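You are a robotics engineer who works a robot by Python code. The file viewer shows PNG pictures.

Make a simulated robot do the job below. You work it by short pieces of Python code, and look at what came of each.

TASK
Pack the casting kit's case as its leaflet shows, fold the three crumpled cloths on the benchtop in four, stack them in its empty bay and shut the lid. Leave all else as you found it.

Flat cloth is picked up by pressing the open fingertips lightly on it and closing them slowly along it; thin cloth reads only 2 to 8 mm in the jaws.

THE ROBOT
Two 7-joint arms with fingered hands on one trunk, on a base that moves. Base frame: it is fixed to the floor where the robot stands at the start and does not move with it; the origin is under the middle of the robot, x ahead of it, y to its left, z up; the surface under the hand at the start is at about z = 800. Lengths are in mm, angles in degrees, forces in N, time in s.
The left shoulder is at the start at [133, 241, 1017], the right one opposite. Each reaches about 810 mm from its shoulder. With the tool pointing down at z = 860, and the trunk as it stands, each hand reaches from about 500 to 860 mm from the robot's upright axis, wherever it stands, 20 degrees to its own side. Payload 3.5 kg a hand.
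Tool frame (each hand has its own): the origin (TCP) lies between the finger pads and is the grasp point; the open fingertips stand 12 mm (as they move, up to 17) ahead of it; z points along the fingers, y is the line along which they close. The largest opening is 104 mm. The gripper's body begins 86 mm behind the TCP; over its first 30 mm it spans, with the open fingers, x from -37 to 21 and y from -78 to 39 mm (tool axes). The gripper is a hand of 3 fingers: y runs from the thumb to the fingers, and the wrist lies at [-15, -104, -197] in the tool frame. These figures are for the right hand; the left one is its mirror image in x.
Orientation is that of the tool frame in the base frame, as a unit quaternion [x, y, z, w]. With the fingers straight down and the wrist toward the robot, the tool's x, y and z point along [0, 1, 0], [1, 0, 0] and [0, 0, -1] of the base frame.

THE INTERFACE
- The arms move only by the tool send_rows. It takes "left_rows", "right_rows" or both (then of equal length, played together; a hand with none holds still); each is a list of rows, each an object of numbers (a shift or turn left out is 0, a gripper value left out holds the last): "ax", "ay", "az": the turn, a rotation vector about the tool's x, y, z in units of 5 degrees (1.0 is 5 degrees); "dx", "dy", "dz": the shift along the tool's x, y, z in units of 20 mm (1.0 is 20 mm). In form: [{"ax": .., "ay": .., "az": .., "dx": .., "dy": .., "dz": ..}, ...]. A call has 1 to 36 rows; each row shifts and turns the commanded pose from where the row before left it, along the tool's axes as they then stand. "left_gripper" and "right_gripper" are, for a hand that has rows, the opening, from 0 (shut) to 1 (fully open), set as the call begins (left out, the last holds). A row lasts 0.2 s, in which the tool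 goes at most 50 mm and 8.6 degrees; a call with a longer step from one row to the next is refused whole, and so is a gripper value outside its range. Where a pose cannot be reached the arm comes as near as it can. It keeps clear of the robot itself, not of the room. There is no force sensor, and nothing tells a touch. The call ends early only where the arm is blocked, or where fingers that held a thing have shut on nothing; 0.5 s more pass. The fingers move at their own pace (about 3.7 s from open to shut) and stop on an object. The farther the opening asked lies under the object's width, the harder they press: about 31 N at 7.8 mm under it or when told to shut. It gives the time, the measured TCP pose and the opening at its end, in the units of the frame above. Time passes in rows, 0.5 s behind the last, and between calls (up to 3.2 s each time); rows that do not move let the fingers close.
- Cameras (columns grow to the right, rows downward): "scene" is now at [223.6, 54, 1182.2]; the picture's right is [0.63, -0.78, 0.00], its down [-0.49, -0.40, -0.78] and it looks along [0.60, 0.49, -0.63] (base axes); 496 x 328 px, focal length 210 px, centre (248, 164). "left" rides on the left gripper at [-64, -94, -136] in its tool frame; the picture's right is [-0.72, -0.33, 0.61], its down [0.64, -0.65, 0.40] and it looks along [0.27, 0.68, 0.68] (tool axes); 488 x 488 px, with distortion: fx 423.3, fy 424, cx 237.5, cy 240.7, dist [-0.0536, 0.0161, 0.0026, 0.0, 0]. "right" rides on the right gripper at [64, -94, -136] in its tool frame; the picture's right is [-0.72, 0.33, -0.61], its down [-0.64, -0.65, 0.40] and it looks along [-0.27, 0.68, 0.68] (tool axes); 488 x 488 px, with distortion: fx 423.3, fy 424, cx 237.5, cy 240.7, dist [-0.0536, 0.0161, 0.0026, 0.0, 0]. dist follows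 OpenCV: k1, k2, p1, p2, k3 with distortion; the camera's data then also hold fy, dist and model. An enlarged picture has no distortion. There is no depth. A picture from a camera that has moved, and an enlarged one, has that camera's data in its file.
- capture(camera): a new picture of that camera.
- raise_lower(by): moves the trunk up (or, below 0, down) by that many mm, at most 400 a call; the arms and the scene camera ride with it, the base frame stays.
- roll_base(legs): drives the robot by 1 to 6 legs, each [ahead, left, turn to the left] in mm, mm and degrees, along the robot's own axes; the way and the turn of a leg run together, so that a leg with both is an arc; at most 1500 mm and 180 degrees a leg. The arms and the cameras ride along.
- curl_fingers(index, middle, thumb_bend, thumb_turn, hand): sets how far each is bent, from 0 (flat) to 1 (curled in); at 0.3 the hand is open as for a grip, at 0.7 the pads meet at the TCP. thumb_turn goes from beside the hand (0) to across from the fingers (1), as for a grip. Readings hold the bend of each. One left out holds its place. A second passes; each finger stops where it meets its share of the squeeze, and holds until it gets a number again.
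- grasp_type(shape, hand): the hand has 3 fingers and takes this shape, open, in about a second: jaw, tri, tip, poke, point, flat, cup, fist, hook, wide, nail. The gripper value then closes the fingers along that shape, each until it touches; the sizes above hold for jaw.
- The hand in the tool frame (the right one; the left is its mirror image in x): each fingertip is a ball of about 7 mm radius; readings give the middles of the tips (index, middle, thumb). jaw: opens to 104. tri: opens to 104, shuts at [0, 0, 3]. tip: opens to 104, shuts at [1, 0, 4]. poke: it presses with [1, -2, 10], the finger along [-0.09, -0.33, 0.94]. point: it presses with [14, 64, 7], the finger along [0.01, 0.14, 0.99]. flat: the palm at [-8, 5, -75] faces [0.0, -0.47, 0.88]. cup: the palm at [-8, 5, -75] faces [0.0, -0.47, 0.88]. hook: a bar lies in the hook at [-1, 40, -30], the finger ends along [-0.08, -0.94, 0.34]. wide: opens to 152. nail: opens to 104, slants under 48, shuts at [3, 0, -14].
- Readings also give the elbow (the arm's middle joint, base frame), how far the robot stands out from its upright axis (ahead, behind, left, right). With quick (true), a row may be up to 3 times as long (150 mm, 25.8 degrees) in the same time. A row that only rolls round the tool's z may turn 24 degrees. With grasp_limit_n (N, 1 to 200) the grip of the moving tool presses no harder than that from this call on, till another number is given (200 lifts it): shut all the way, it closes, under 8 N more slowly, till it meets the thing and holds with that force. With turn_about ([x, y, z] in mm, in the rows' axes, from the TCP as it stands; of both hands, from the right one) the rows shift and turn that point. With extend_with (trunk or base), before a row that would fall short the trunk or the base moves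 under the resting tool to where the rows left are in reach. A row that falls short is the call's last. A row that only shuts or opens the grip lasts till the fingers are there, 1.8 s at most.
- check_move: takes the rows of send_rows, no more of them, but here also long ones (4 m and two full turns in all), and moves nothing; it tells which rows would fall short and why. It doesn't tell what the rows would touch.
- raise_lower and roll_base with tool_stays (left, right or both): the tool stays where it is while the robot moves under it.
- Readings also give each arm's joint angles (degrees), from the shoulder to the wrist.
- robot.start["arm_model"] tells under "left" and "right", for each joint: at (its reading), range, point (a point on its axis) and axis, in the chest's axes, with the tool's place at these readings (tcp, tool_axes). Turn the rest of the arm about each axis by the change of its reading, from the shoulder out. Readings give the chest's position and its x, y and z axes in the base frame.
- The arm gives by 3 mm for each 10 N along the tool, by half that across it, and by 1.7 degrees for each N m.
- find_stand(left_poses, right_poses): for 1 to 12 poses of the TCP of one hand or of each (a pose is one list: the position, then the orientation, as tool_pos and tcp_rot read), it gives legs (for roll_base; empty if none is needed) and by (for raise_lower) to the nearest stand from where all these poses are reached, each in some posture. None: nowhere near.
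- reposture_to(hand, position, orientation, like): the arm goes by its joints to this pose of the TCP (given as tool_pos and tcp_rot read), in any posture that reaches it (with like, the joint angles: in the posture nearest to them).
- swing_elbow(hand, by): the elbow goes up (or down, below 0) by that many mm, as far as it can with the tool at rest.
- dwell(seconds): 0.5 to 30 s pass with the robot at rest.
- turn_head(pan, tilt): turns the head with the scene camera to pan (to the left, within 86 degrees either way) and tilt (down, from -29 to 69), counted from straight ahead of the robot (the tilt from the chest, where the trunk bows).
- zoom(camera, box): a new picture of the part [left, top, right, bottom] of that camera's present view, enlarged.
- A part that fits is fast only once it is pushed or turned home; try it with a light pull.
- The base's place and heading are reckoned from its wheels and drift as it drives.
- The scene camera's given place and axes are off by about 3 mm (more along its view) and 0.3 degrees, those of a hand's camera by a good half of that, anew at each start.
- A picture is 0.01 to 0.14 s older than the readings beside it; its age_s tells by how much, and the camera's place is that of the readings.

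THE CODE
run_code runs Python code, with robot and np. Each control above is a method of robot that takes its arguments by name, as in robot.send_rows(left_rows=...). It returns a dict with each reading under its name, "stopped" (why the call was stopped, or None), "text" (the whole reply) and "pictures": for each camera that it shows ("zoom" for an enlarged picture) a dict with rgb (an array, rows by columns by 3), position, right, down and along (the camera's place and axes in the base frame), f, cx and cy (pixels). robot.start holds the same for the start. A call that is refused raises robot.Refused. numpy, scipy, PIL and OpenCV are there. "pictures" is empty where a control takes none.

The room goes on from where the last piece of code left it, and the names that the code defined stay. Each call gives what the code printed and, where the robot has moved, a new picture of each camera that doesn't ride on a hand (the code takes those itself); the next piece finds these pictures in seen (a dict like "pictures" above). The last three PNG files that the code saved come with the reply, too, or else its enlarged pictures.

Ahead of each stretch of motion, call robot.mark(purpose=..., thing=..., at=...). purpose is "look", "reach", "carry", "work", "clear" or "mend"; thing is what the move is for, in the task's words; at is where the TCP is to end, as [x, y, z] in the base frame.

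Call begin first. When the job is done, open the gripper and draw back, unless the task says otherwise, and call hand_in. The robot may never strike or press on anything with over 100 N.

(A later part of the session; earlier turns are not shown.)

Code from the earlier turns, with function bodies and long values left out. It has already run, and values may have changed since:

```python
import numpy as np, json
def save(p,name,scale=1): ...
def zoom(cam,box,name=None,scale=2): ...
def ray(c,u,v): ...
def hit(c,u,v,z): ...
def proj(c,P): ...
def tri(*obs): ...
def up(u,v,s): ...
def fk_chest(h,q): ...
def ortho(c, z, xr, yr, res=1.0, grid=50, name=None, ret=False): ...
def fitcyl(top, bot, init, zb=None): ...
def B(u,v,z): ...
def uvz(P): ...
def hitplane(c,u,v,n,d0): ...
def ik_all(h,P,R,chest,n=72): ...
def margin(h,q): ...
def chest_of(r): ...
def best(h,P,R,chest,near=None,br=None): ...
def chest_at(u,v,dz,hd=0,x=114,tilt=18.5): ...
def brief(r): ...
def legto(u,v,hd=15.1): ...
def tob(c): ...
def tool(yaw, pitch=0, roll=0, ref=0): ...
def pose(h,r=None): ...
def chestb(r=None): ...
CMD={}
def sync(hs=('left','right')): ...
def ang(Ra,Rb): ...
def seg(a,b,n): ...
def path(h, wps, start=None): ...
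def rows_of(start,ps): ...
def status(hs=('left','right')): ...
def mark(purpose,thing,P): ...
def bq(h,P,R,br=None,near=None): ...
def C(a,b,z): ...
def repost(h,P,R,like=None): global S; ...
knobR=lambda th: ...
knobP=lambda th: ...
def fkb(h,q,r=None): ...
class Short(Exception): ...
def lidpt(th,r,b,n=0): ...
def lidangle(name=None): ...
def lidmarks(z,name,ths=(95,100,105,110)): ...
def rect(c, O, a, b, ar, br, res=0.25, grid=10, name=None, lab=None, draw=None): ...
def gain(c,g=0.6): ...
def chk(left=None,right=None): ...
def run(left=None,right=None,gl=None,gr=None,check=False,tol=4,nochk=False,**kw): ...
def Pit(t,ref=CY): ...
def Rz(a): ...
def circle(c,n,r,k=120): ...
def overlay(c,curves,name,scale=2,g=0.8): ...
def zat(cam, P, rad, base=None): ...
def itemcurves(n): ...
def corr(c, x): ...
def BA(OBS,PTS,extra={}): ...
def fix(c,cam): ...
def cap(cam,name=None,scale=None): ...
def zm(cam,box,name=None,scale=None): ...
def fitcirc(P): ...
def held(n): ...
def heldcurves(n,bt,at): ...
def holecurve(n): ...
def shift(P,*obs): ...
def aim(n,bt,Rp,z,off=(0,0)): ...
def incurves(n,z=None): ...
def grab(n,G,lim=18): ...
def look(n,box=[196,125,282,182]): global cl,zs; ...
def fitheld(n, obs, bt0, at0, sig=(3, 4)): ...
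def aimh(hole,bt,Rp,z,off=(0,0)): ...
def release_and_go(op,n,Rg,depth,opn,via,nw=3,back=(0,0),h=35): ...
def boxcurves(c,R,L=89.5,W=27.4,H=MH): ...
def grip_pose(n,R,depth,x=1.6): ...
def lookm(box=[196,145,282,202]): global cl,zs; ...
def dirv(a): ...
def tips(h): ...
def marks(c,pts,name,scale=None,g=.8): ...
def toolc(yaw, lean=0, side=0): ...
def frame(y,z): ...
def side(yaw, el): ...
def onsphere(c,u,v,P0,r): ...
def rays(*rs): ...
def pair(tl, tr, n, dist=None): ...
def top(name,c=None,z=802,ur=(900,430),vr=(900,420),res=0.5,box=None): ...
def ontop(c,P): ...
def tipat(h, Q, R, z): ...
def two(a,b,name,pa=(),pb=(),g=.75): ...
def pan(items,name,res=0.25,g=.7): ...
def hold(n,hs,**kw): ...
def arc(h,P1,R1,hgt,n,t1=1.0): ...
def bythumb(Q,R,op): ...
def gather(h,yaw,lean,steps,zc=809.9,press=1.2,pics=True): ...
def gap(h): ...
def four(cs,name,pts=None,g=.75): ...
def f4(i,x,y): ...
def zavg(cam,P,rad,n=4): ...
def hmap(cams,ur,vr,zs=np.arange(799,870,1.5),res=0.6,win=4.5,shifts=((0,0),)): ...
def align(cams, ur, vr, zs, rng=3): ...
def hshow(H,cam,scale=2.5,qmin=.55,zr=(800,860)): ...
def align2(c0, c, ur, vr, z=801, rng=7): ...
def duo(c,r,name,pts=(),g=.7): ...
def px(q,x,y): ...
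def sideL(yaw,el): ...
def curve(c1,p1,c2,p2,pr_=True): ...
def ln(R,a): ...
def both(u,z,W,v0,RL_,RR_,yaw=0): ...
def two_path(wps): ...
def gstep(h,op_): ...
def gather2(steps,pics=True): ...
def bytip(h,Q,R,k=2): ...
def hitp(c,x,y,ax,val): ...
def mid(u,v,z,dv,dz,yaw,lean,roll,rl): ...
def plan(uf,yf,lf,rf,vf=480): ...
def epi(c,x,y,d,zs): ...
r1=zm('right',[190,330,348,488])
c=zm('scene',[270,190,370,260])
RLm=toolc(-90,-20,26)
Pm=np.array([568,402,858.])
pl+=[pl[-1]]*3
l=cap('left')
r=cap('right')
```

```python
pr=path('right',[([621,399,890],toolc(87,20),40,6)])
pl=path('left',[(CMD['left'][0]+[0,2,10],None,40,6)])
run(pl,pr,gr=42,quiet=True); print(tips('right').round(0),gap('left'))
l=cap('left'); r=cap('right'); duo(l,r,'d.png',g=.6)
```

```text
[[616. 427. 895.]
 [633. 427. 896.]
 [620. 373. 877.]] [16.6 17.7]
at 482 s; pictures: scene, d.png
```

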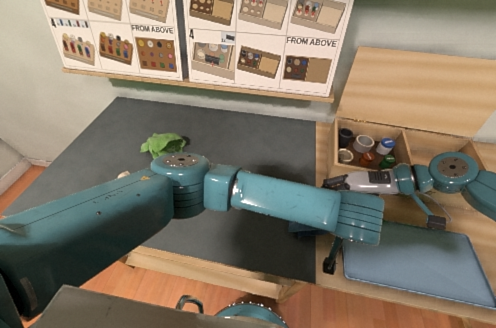

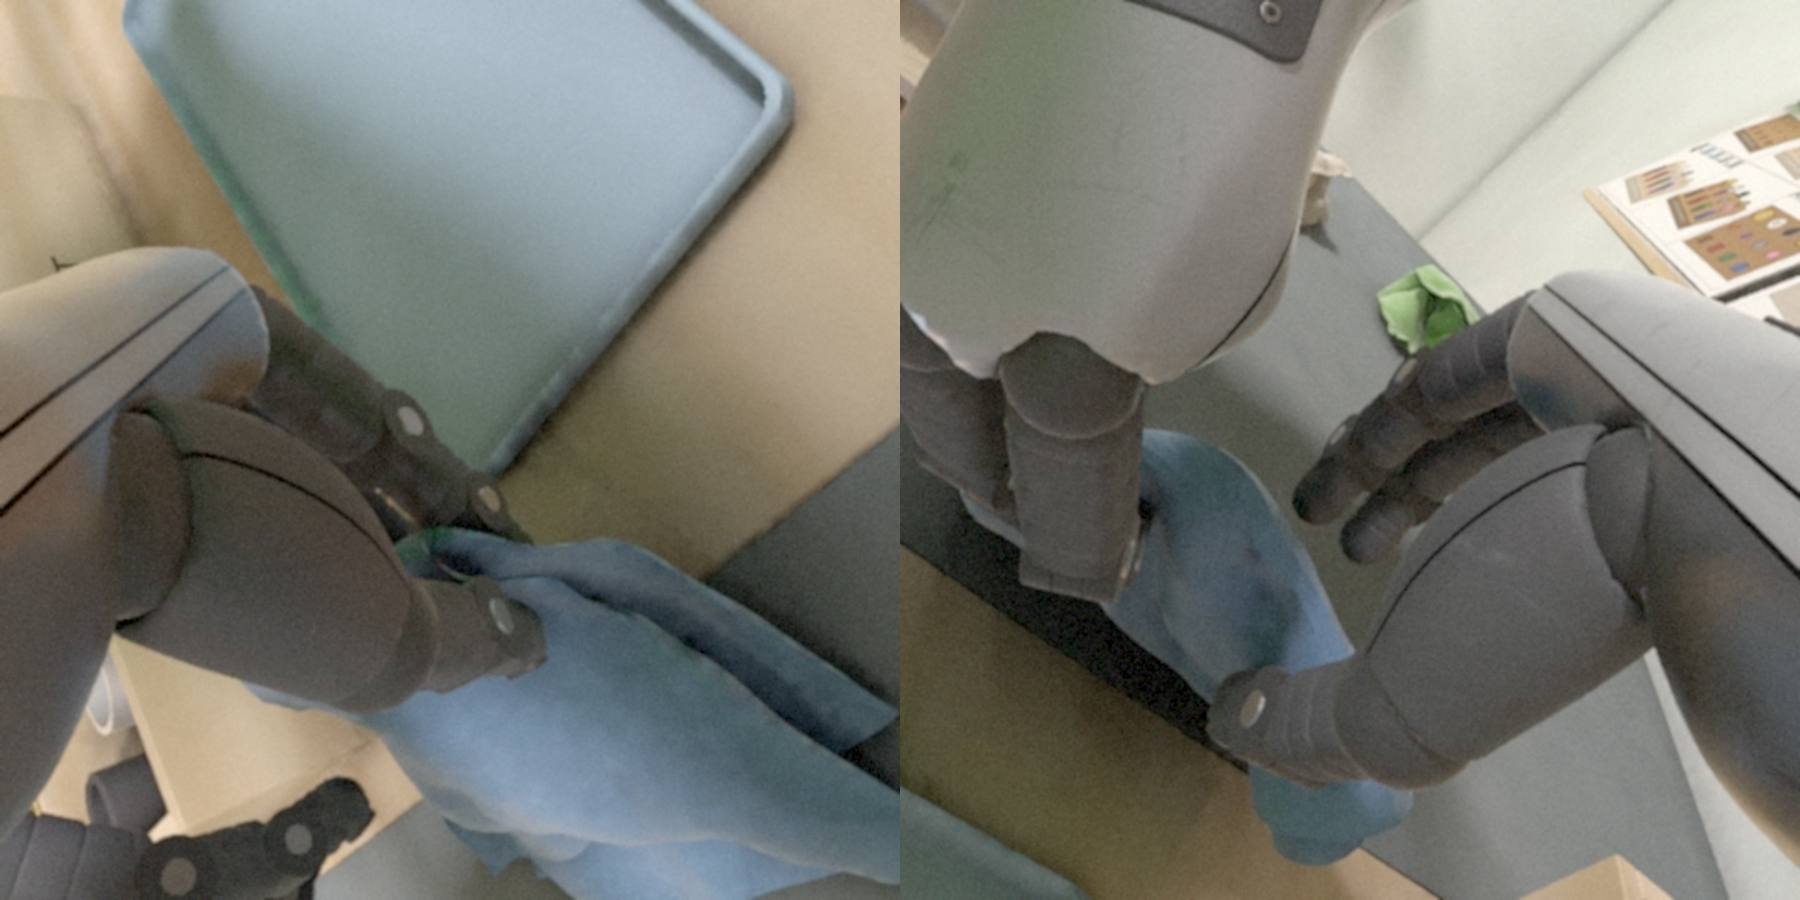

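```python
for xy in [(1230,450),(1290,530),(1340,630),(1240,600),(1170,665),(1215,700),(1320,862),(1410,800)]:
    print(xy); [print('   ',o) for o in epi(r,*xy,l,(815,830,845,860,875))]
```

```text
(1230, 450)
    ([622.0, 551.0, 815.0], [828, 1136])
    ([616.0, 526.0, 830.0], [751, 1067])
    ([609.0, 501.0, 845.0], [669, 994])
    ([603.0, 476.0, 860.0], [583, 917])
    ([597.0, 451.0, 875.0], [492, 836])
(1290, 530)
    ([660.0, 531.0, 815.0], [678, 1071])
    ([650.0, 507.0, 830.0], [619, 1014])
    ([641.0, 484.0, 845.0], [556, 954])
    ([631.0, 461.0, 860.0], [488, 889])
    ([621.0, 438.0, 875.0], [415, 818])
(1340, 630)
    ([692.0, 496.0, 815.0], [549, 973])
    ([680.0, 476.0, 830.0], [504, 928])
    ([667.0, 456.0, 845.0], [454, 879])
    ([654.0, 436.0, 860.0], [400, 826])
    ([642.0, 415.0, 875.0], [341, 766])
(1240, 600)
    ([645.0, 475.0, 815.0], [594, 869])
    ([636.0, 457.0, 830.0], [542, 826])
    ([628.0, 438.0, 845.0], [486, 779])
    ([620.0, 420.0, 860.0], [426, 728])
    ([611.0, 402.0, 875.0], [360, 672])
(1170, 665)
    ([627.0, 431.0, 815.0], [544, 715])
    ([620.0, 417.0, 830.0], [496, 680])
    ([613.0, 403.0, 845.0], [443, 643])
    ([606.0, 388.0, 860.0], [387, 602])
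    ([600.0, 374.0, 875.0], [326, 558])
(1215, 700)
    ([645.0, 430.0, 815.0], [511, 734])
    ([636.0, 416.0, 830.0], [467, 700])
    ([628.0, 401.0, 845.0], [419, 663])
    ([620.0, 387.0, 860.0], [366, 623])
    ([611.0, 373.0, 875.0], [309, 579])
(1320, 862)
    ([692.0, 400.0, 815.0], [403, 714])
    ([680.0, 388.0, 830.0], [370, 686])
    ([667.0, 377.0, 845.0], [333, 654])
    ([654.0, 365.0, 860.0], [292, 619])
    ([642.0, 353.0, 875.0], [247, 580])
(1410, 800)
    ([731.0, 441.0, 815.0], [414, 851])
    ([715.0, 425.0, 830.0], [381, 817])
    ([699.0, 410.0, 845.0], [344, 780])
    ([683.0, 395.0, 860.0], [304, 739])
    ([667.0, 380.0, 875.0], [259, 693])
at 482 s; pictures: none, as the robot has not moved
```

```python
for xy in [(250,685),(300,706),(360,722),(400,765),(450,825)]:
    print(xy); [print('   ',o) for o in epi(l,*xy,r,(810,820,830,845,860))]
lz=zm('left',[110,340,330,488]); rz=zm('right',[110,220,330,488]); duo(lz,rz,'d2.png',g=.55)
```

```text
(250, 685)
    ([805.0, 331.0, 810.0], [1590, 1288])
    ([785.0, 338.0, 820.0], [1567, 1226])
    ([764.0, 345.0, 830.0], [1544, 1161])
    ([733.0, 355.0, 845.0], [1506, 1059])
    ([701.0, 365.0, 860.0], [1465, 946])
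(300, 706)
    ([769.0, 361.0, 810.0], [1491, 1111])
    ([750.0, 366.0, 820.0], [1473, 1059])
    ([731.0, 371.0, 830.0], [1454, 1004])
    ([703.0, 379.0, 845.0], [1423, 914])
    ([675.0, 387.0, 860.0], [1389, 816])
(360, 722)
    ([730.0, 388.0, 810.0], [1397, 961])
    ([713.0, 391.0, 820.0], [1382, 915])
    ([697.0, 395.0, 830.0], [1367, 866])
    ([672.0, 400.0, 845.0], [1341, 786])
    ([647.0, 406.0, 860.0], [1313, 698])
(400, 765)
    ([718.0, 412.0, 810.0], [1373, 868])
    ([703.0, 414.0, 820.0], [1360, 827])
    ([687.0, 416.0, 830.0], [1346, 783])
    ([663.0, 420.0, 845.0], [1323, 712])
    ([639.0, 423.0, 860.0], [1297, 633])
(450, 825)
    ([708.0, 441.0, 810.0], [1354, 775])
    ([693.0, 441.0, 820.0], [1342, 740])
    ([678.0, 442.0, 830.0], [1330, 701])
    ([655.0, 443.0, 845.0], [1309, 639])
    ([632.0, 444.0, 860.0], [1286, 569])
at 482 s; pictures: d2.png
```

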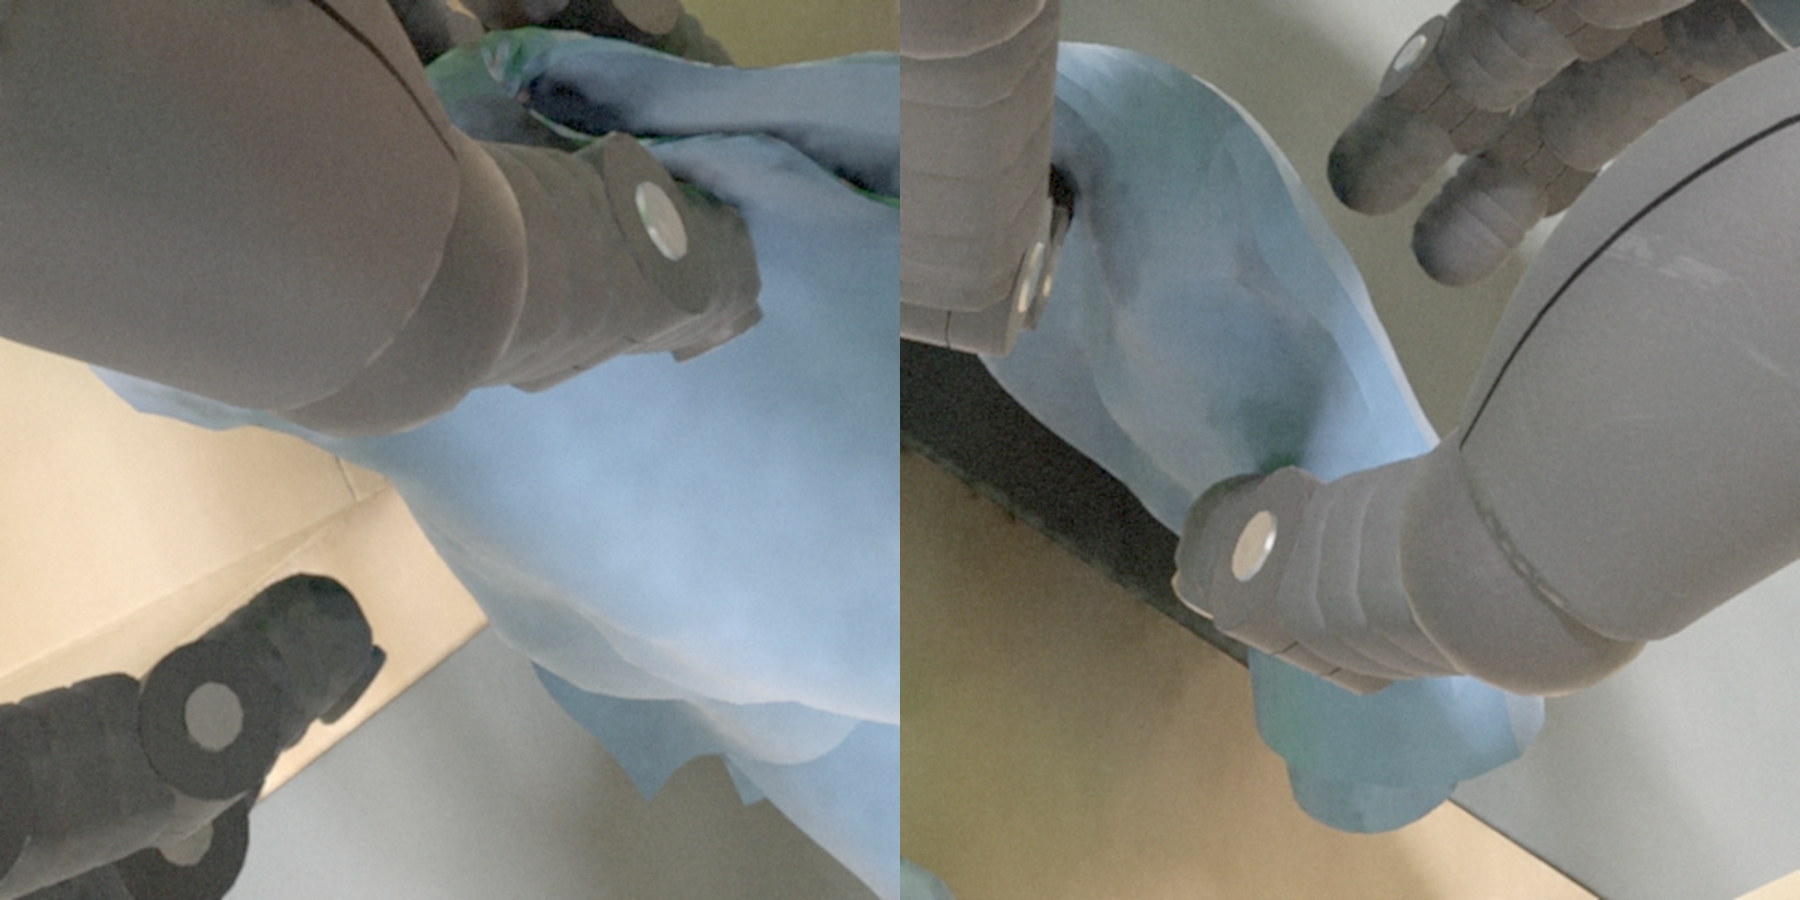

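```python
Rg=toolc(87,22)
pr=path('right',[([622,408,860],Rg,11),([622,423,847],Rg,8)])
run(None,pr,gr=50,quiet=True); print(tips('right').round(0),gap('left'))
l=cap('left'); r=cap('right'); duo(l,r,'d.png',g=.6)
```

```text
[[618. 455. 856.]
 [634. 453. 855.]
 [620. 395. 833.]] [16.6 17.7]
at 484 s; pictures: scene, d.png
```

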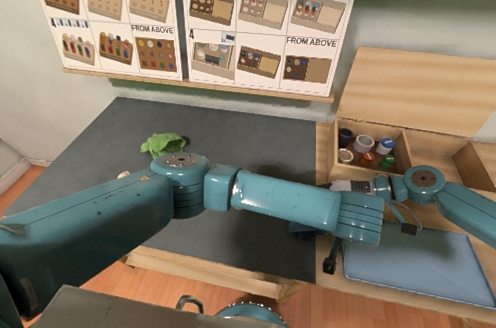

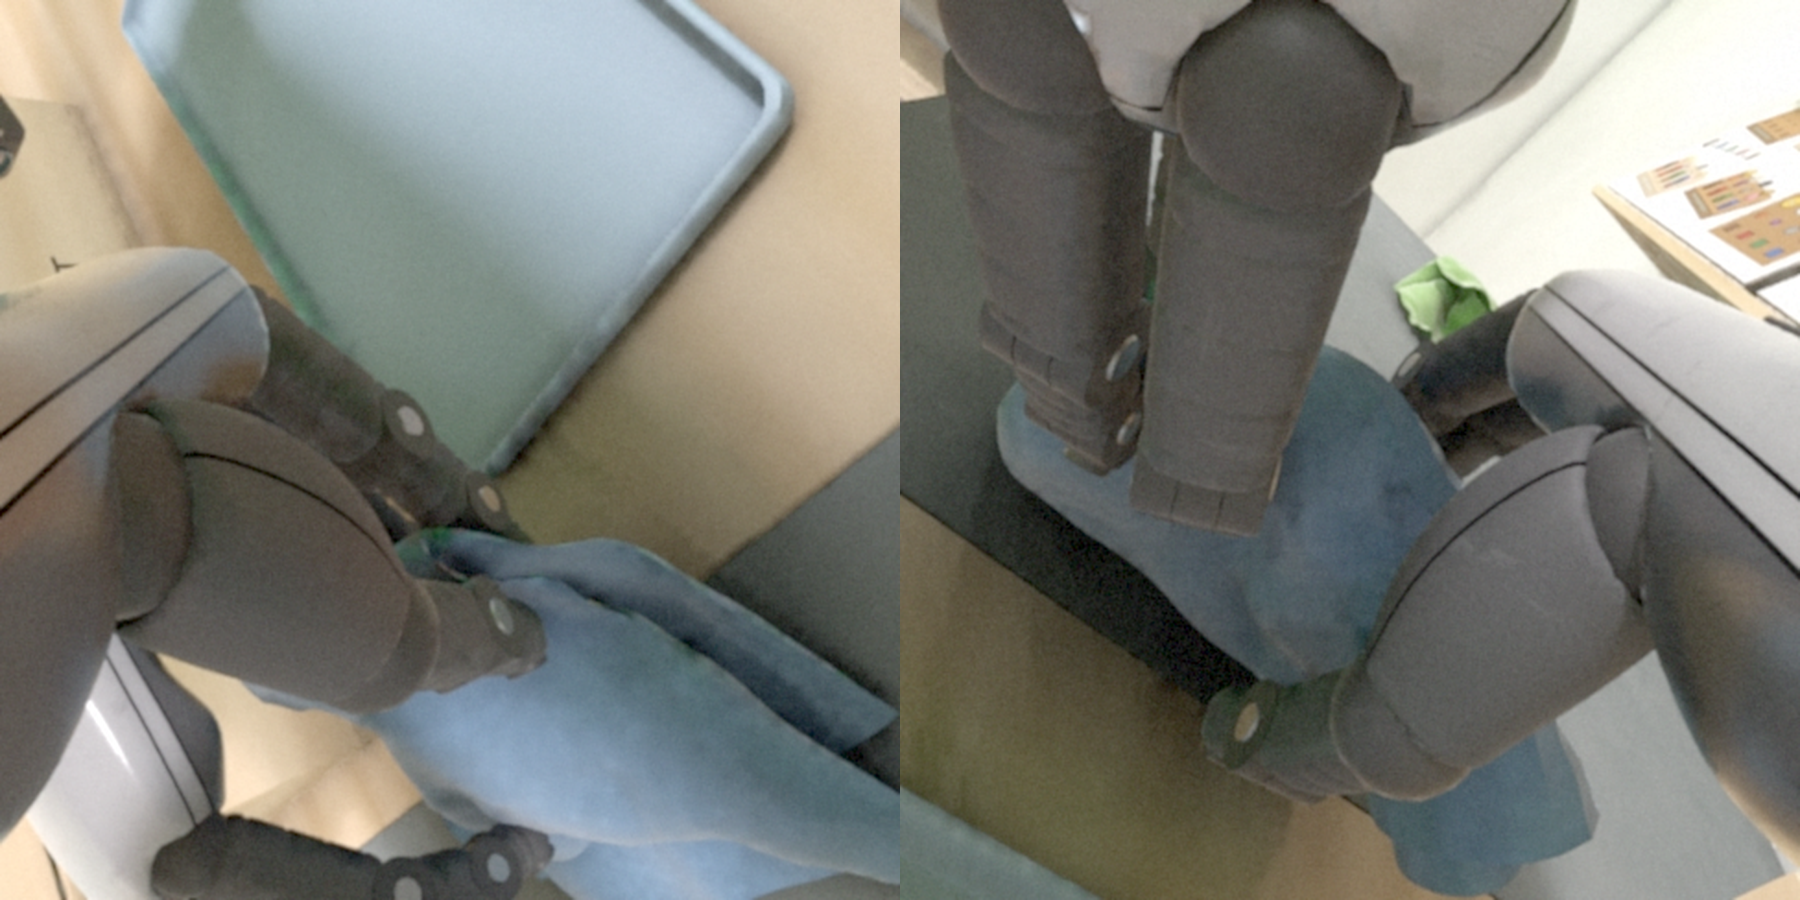

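```python
pr=path('right',[([622,428,849],Rg,40,6)]); pr+=[pr[-1]]*4
run(None,pr,gr=0,quiet=True,grasp_limit_n=20); print(tips('right').round(0),gap('right'),gap('left'))
l=cap('left'); r=cap('right'); duo(l,r,'d.png',g=.6)
```

```text
[[617. 432. 846.]
 [629. 434. 846.]
 [622. 419. 841.]] [14.2 16.5] [16.6 17.7]
at 489 s; pictures: scene, d.png
```

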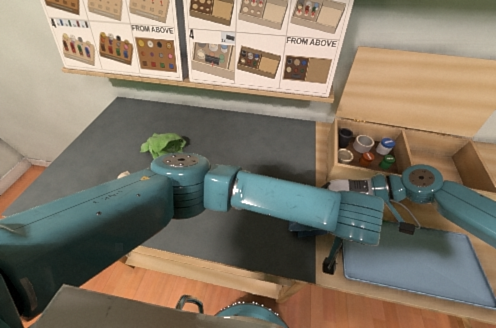

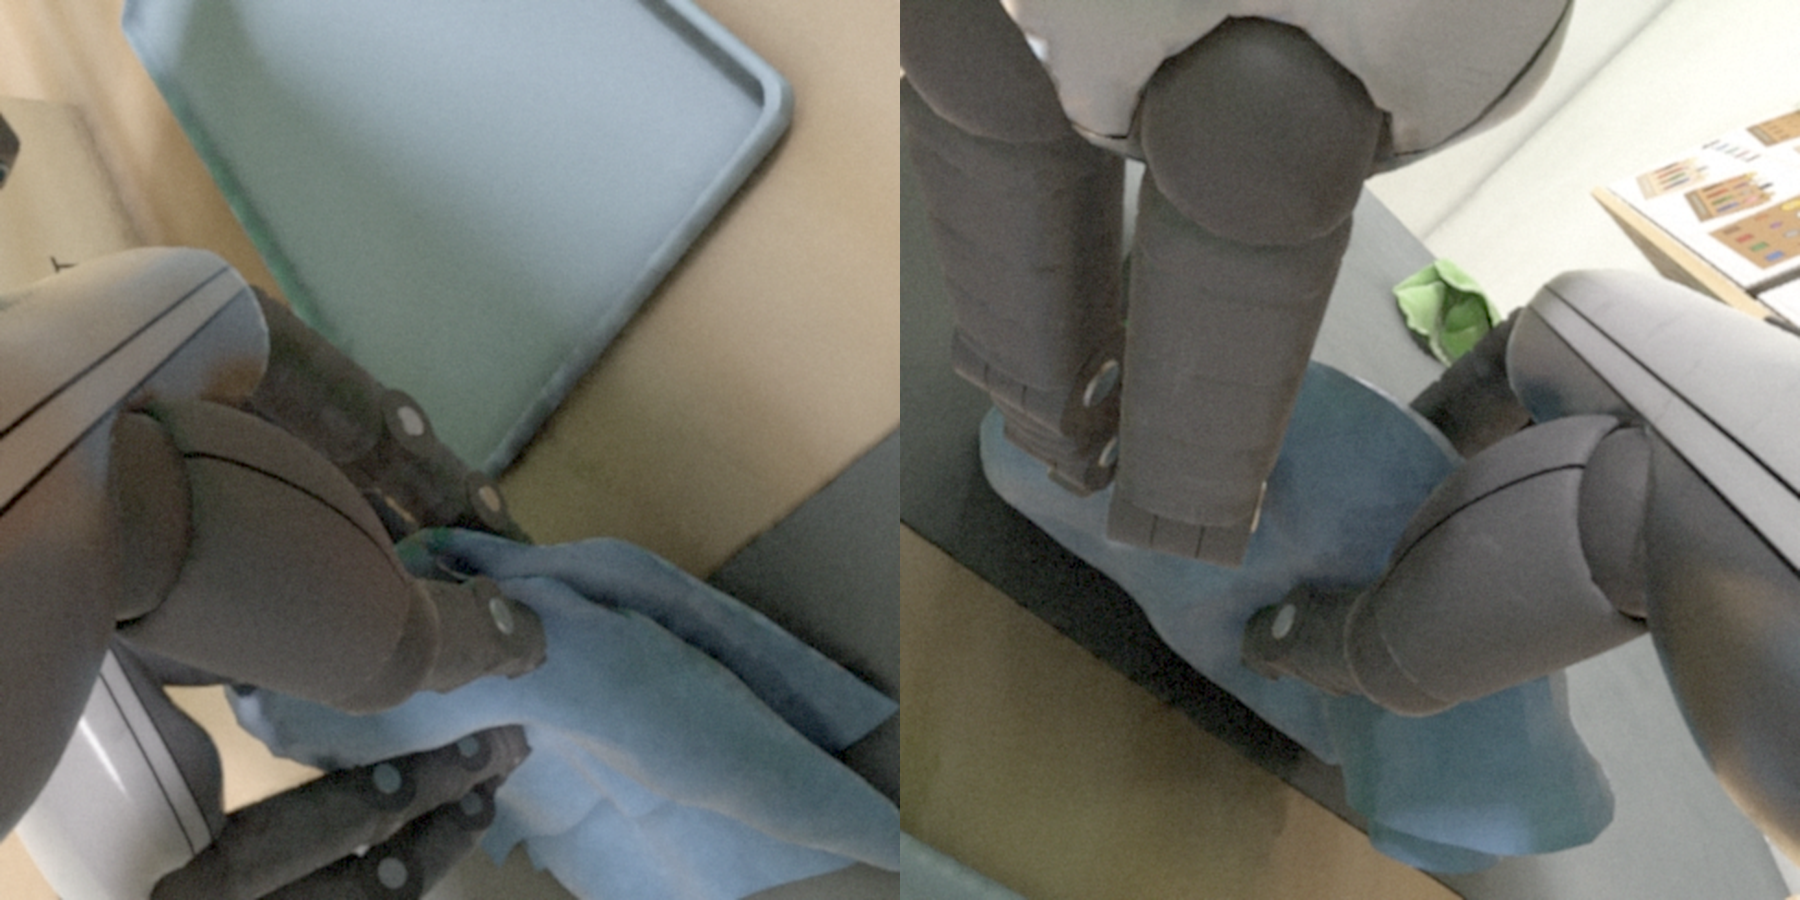

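```python
PL,RL=CMD['left']
pl=path('left',[(PL,RL,40,3),(PL-RL[:,2]*45+[-8,0,0],RL,16),([545,470,950],toolc(-80,-8,18),45),([590,680,990],toolc(-55,0,5),48)])
n=len(pl)
PR,RR=CMD['right']
pr=[CMD['right']]*(n-5)+path('right',[([622,450,900],toolc(87,12),30,2),([622,455,1010],toolc(87,2),40,3)])
print(len(pl),len(pr),chk(pl,pr)[1][:200])
mark('carry','blue cloth',[810,95,842])
run(pl,pr,gl=34,quiet=True); print(gap('right')); status()
c=zm('scene',[290,130,400,230]); l=zat('left',[622,455,970],120); duo(c,l,'d.png')
r=cap('right'); save(gain(r,.65),'r.png',2)
```

```text
14 14 14 rows: every row is in reach
[15.9 19.5]
left at [590.  680.  989.6] err [ 0.  -0.  -0.4] 0.1 open 34.3 q [58, 48, -54, 133, 59, -76, 16]
right at [ 621.9  455.2 1010.2] err [-0.1  0.2  0.2] 0.1 open 0.0 q [83, 48, -76, 110, 101, -62, -30]
at 493 s; pictures: scene, d.png, r.png
```

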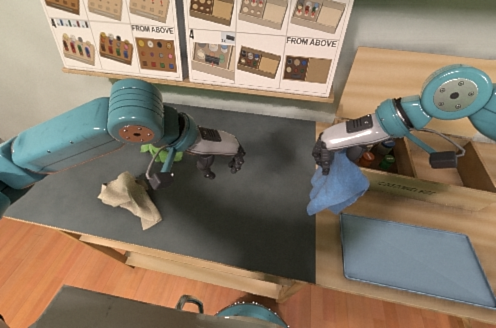

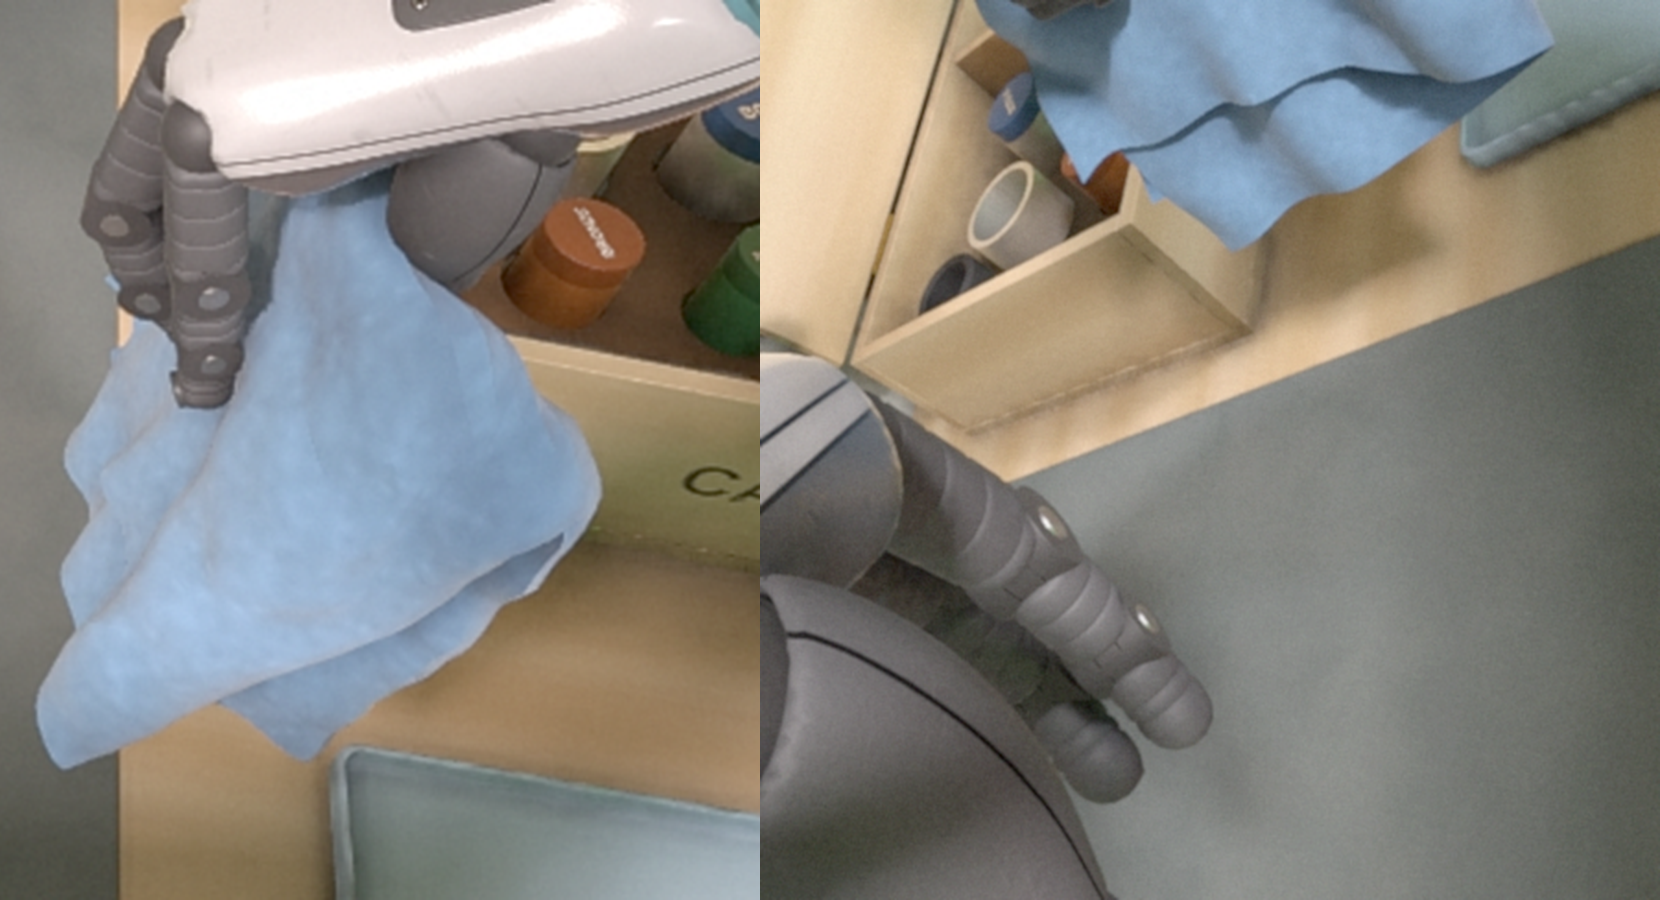

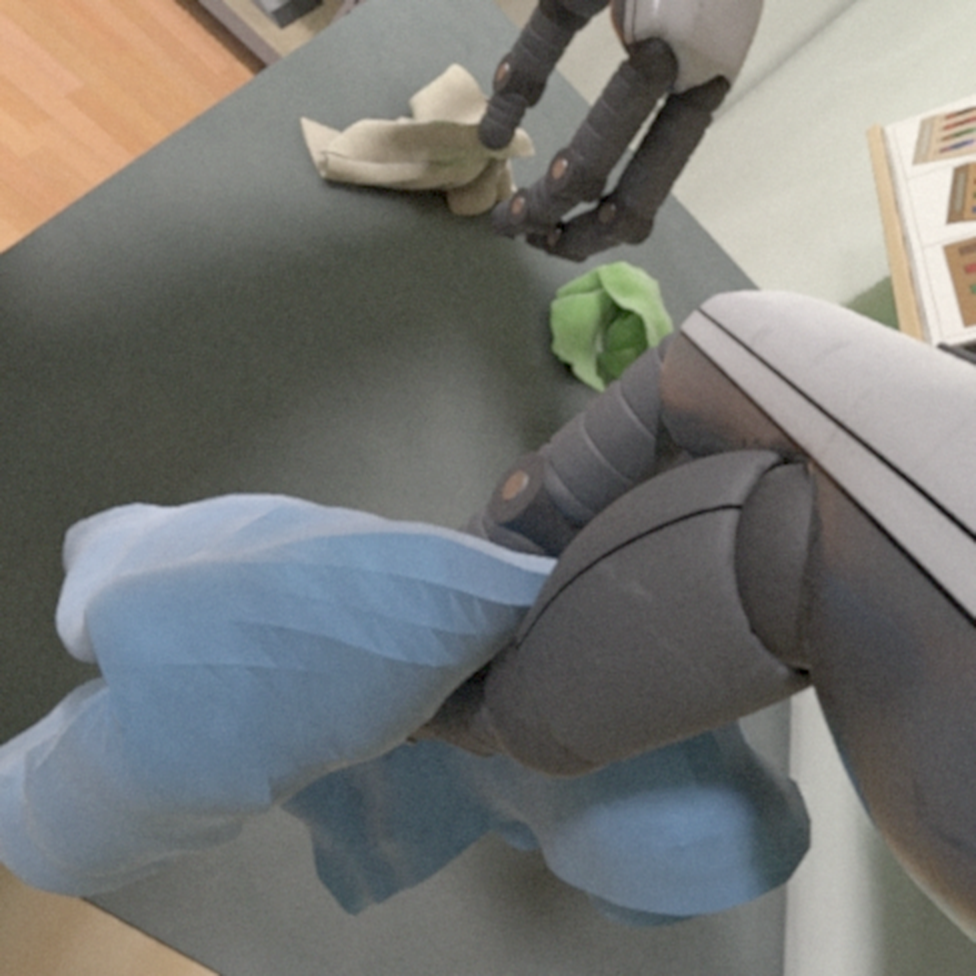

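```python
S=robot.roll_base(legs=[legto(205,190,15.3)]); print(S['stopped'],S['robot x, y, heading']); sync(); status(); print(gap('right'))
c=zm('scene',[190,70,400,230]); save(gain(c,.8),'s.png',3)
r=cap('right'); l=cap('left'); two(l,r,'lr.png')
```

```text
None [148.1, 252.5, 15.7]
left at [607.9 326.1 989.6] err [0. 0. 0.] 0.0 open 34.3 q [58, 48, -55, 133, 59, -76, 16]
right at [ 640.3  102.1 1010.1] err [0. 0. 0.] 0.0 open 0.0 q [83, 48, -76, 110, 101, -62, -30]
[15.9 19.5]
at 497 s; pictures: scene, s.png, lr.png
```

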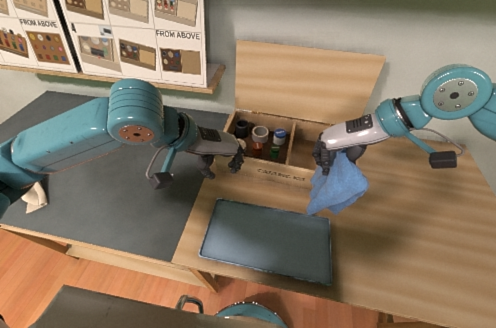

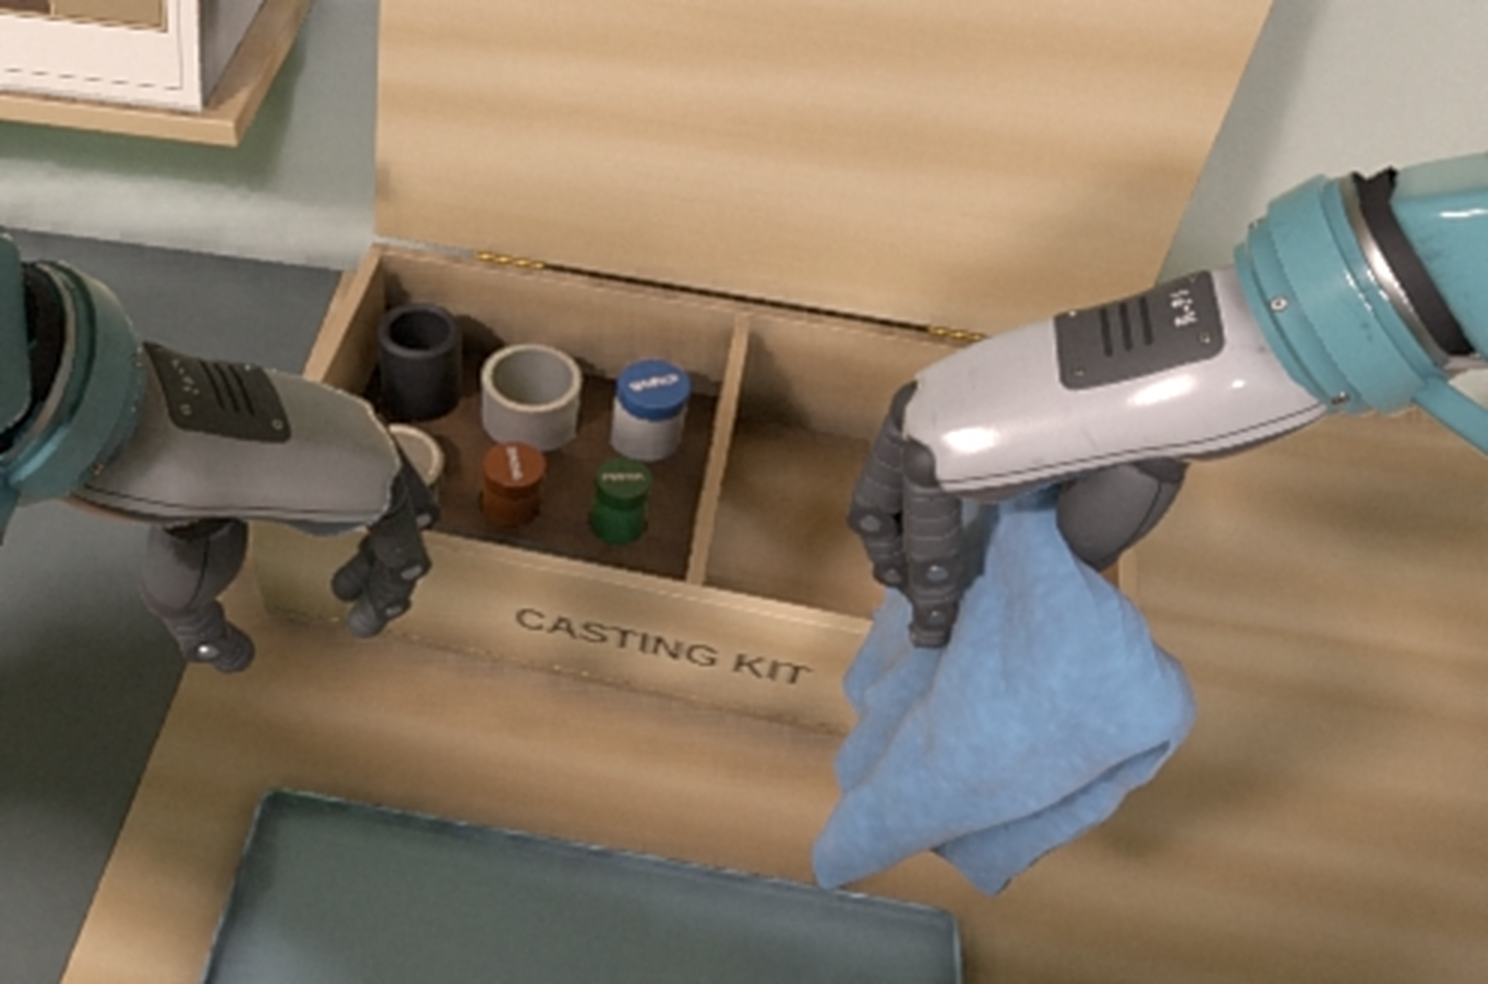

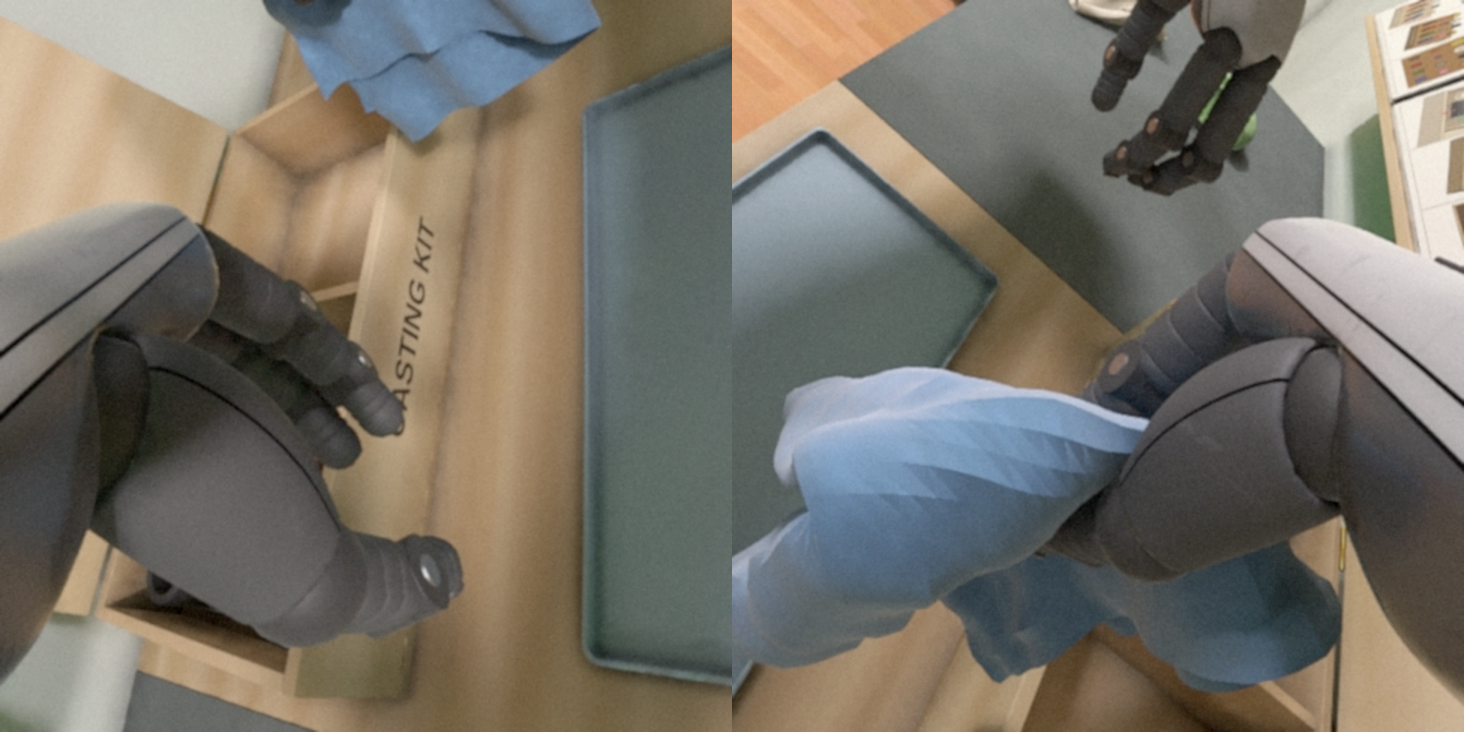

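```python
for nm,xy in dict(divF=(703,584),divB=(749,318),BL=(372,246),rw=(1120,575),rwo=(1139,590),fw=(868,622),divfloor=(728,420)).items():
    print(nm,hit(c,*up(*xy,3),887.5 if nm!='divfloor' else 808).round(1))
for nm,xy in dict(BRin=(238,135),FRin=(385,118),divF=(358,290),floorBR=(297,178)).items():
    print(nm,hit(l,*up(*xy,1.5),887.5 if nm!='floorBR' else 808).round(1))
print('top near corner',tri((c,*up(822,886,3)),(l,*up(598,35,1.5))))
print('bottom far corner ray',[hit(r,*up(1000-732,682,1.5),z).round(0) for z in (900,920,940)])
print('2nd far',[hit(l,*up(415,142,1.5),z).round(0) for z in (900,920,940)])
print('top far',[hit(l,*up(327,98,1.5),z).round(0) for z in (900,920,940)])
print('bottom near',[hit(c,*up(995,893,3),z).round(0) for z in (900,920,940)])
print('M',tri((c,*up(1192,715,3)),(r,*up(735-732,660,1.5))))
```

```text
divF [731.4 173.5 887.5]
divB [925.6 160.4 887.5]
BL [950.9 383.  887.5]
rw [772.  -20.6 887.5]
rwo [764.3 -28.2 887.5]
fw [722.7  97.2 887.5]
divfloor [924.7 159.2 808. ]
BRin [912.6 -29.7 887.5]
FRin [725.9  53.5 887.5]
divF [730.4 182.7 887.5]
floorBR [920.7 -36.7 808. ]
top near corner (array([566.2 , 125.24, 927.06]), [0.5, 0.5])
bottom far corner ray [array([699.,  85., 900.]), array([689.,  79., 920.]), array([678.,  72., 940.])]
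2nd far [array([686., 103., 900.]), array([668., 127., 920.]), array([650., 150., 940.])]
top far [array([776.,  17., 900.]), array([749.,  48., 920.]), array([723.,  80., 940.])]
bottom near [array([589.,  53., 900.]), array([579.,  60., 920.]), array([569.,  67., 940.])]
M (array([ 592.01,   30.24, 1024.98]), [4.8, 4.8])
at 497 s; pictures: none, as the robot has not moved
```

```python
BY=-4.0
def bay(d,z,u=818): return np.array([u,167.6,z])+dirv(BY-90)*d
def RB_(lean,tilt): return toolc(90+BY-2,lean,-tilt)
print(RB_(20,10).round(2))
def bayplan(tilt,u=818):
    return [(bay(d,z,u),RB_(ln_,tilt),sp) for d,z,ln_,sp in [(-42,985,20,45),(-30,965,26,14),(0,950,30,16),(30,925,30,16),(58,896,28,16),(85,866,25,14),(104,842,21,10),(108,832,19,5)]]
for tilt in (0,6,10,14):
    pr=path('right',[([730,175,1015],RB_(10,tilt/2),45)]+bayplan(tilt)); print(tilt,chk(None,pr)[1][:260])
```

```text
[[-0.98  0.04  0.2 ]
 [ 0.1   0.94  0.32]
 [-0.17  0.34 -0.93]]
0 27 rows: right hand would fall short: row 22, 24 (row 22: the arm is stretched; short by 9.0 mm and 1.0 degrees; the last pose is in reach with the trunk moved by -100.0 mm; with extend_with the robot looks for a place from which the rows are in reach)
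6 27 rows: every row is in reach
10 27 rows: every row is in reach
14 27 rows: every row is in reach
at 497 s; pictures: scene
```

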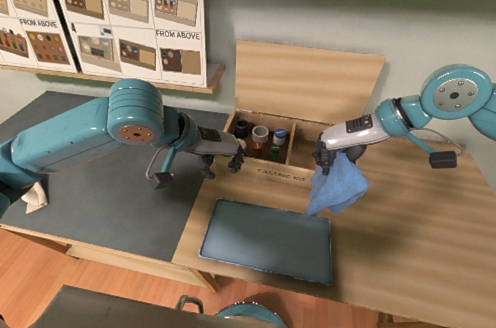

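```python
BP=bayplan(7)
mark('carry','blue cloth',BP[-1][0])
pr=path('right',[([725,170,1018],RB_(10,3),45),(bay(-44,1005,790),RB_(18,6),45),BP[0]])
run(None,pr,quiet=True); print(gap('right'))
c=zm('scene',[235,85,355,185]); l=zat('left',bay(-20,930),130); duo(c,l,'d.png')
r=cap('right'); save(gain(r,.65),'r.png',2)
```

```text
[14.5 18.3]
at 500 s; pictures: scene, d.png, r.png
```

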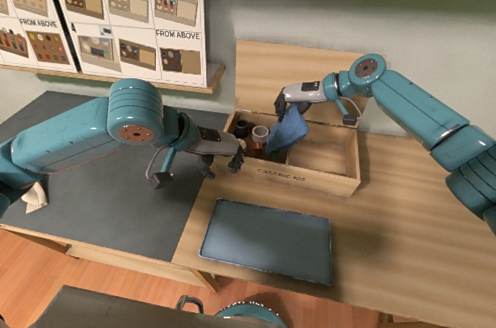

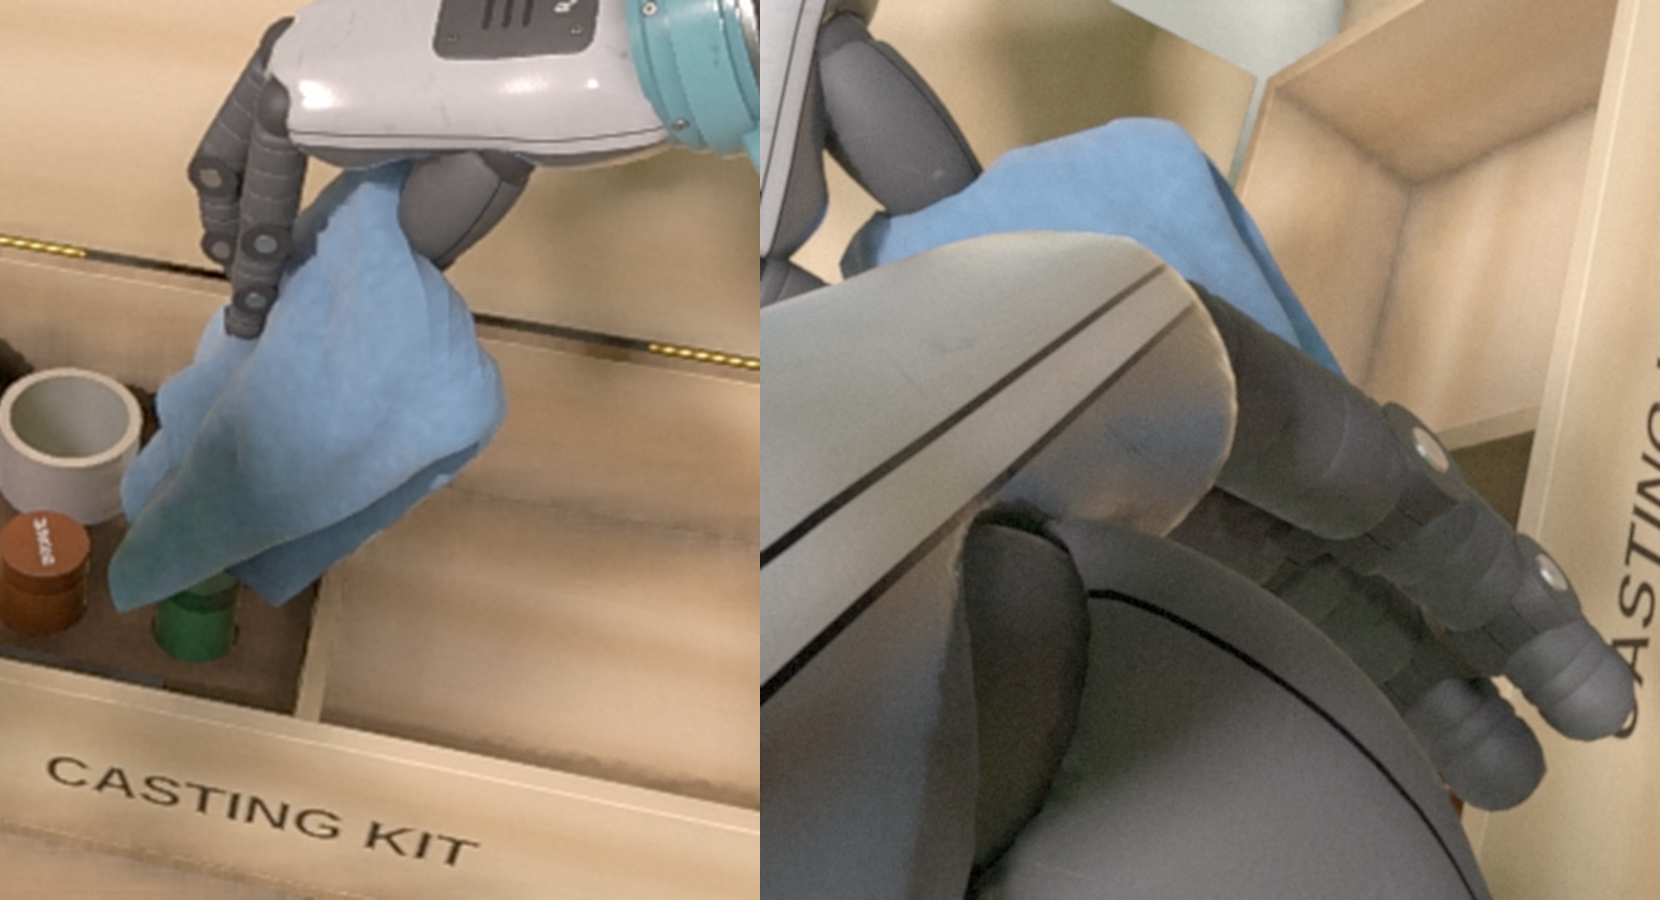

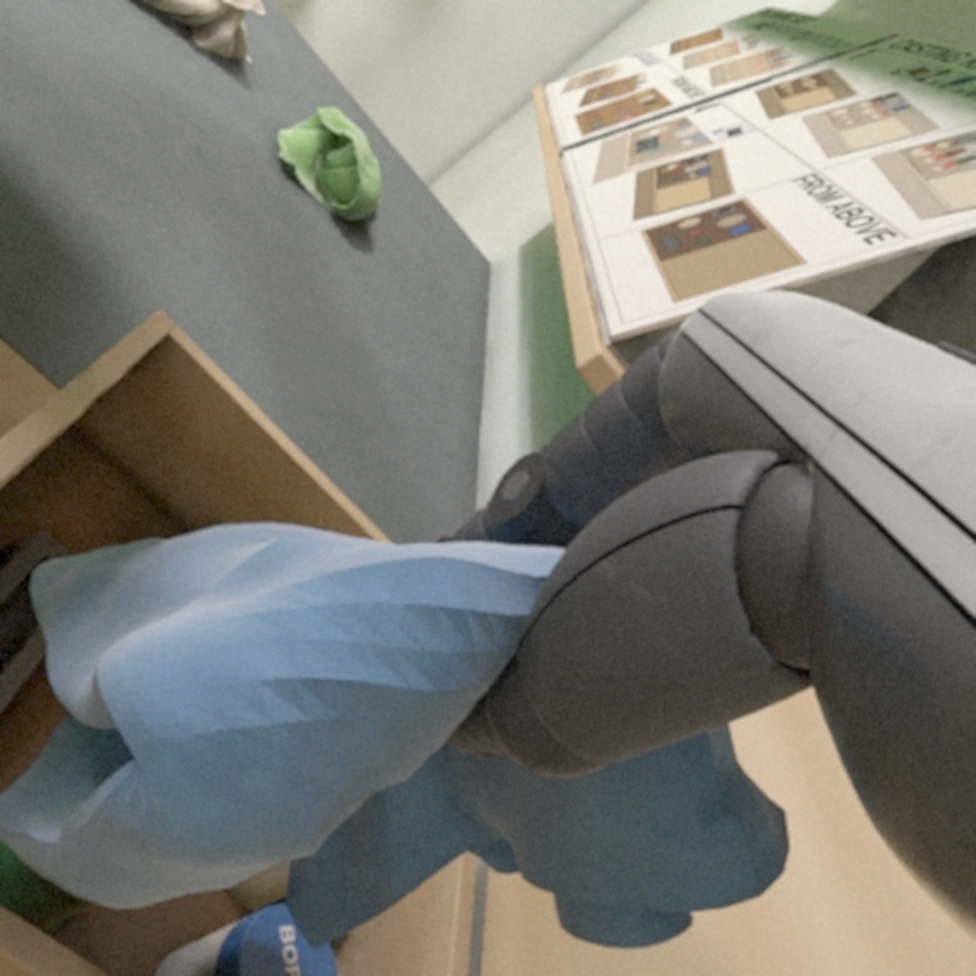

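```python
print([hit(*px(c,278,604),z).round(0) for z in (885,895,905)],[hit(*px(c,120,610),z).round(0) for z in (900,915)])
print([hit(r,*up(318,946,2),z).round(0) for z in (885,895,905)])
W=[(bay(d,z),RB_(ln_,7),sp) for d,z,ln_,sp in [(-42,962,28,14),(-12,948,31,16),(24,926,31,16),(55,897,29,16)]]
run(None,path('right',W),quiet=True); print(gap('right'))
c=zm('scene',[245,95,365,195]); r=cap('right'); duo(c,r,'d.png')
```

```text
[array([780., 191., 885.]), array([771., 191., 895.]), array([762., 192., 905.])] [array([755., 242., 900.]), array([742., 242., 915.])]
[array([882., 206., 885.]), array([874., 199., 895.]), array([866., 193., 905.])]
[15.3 16.7]
at 503 s; pictures: scene, d.png
```

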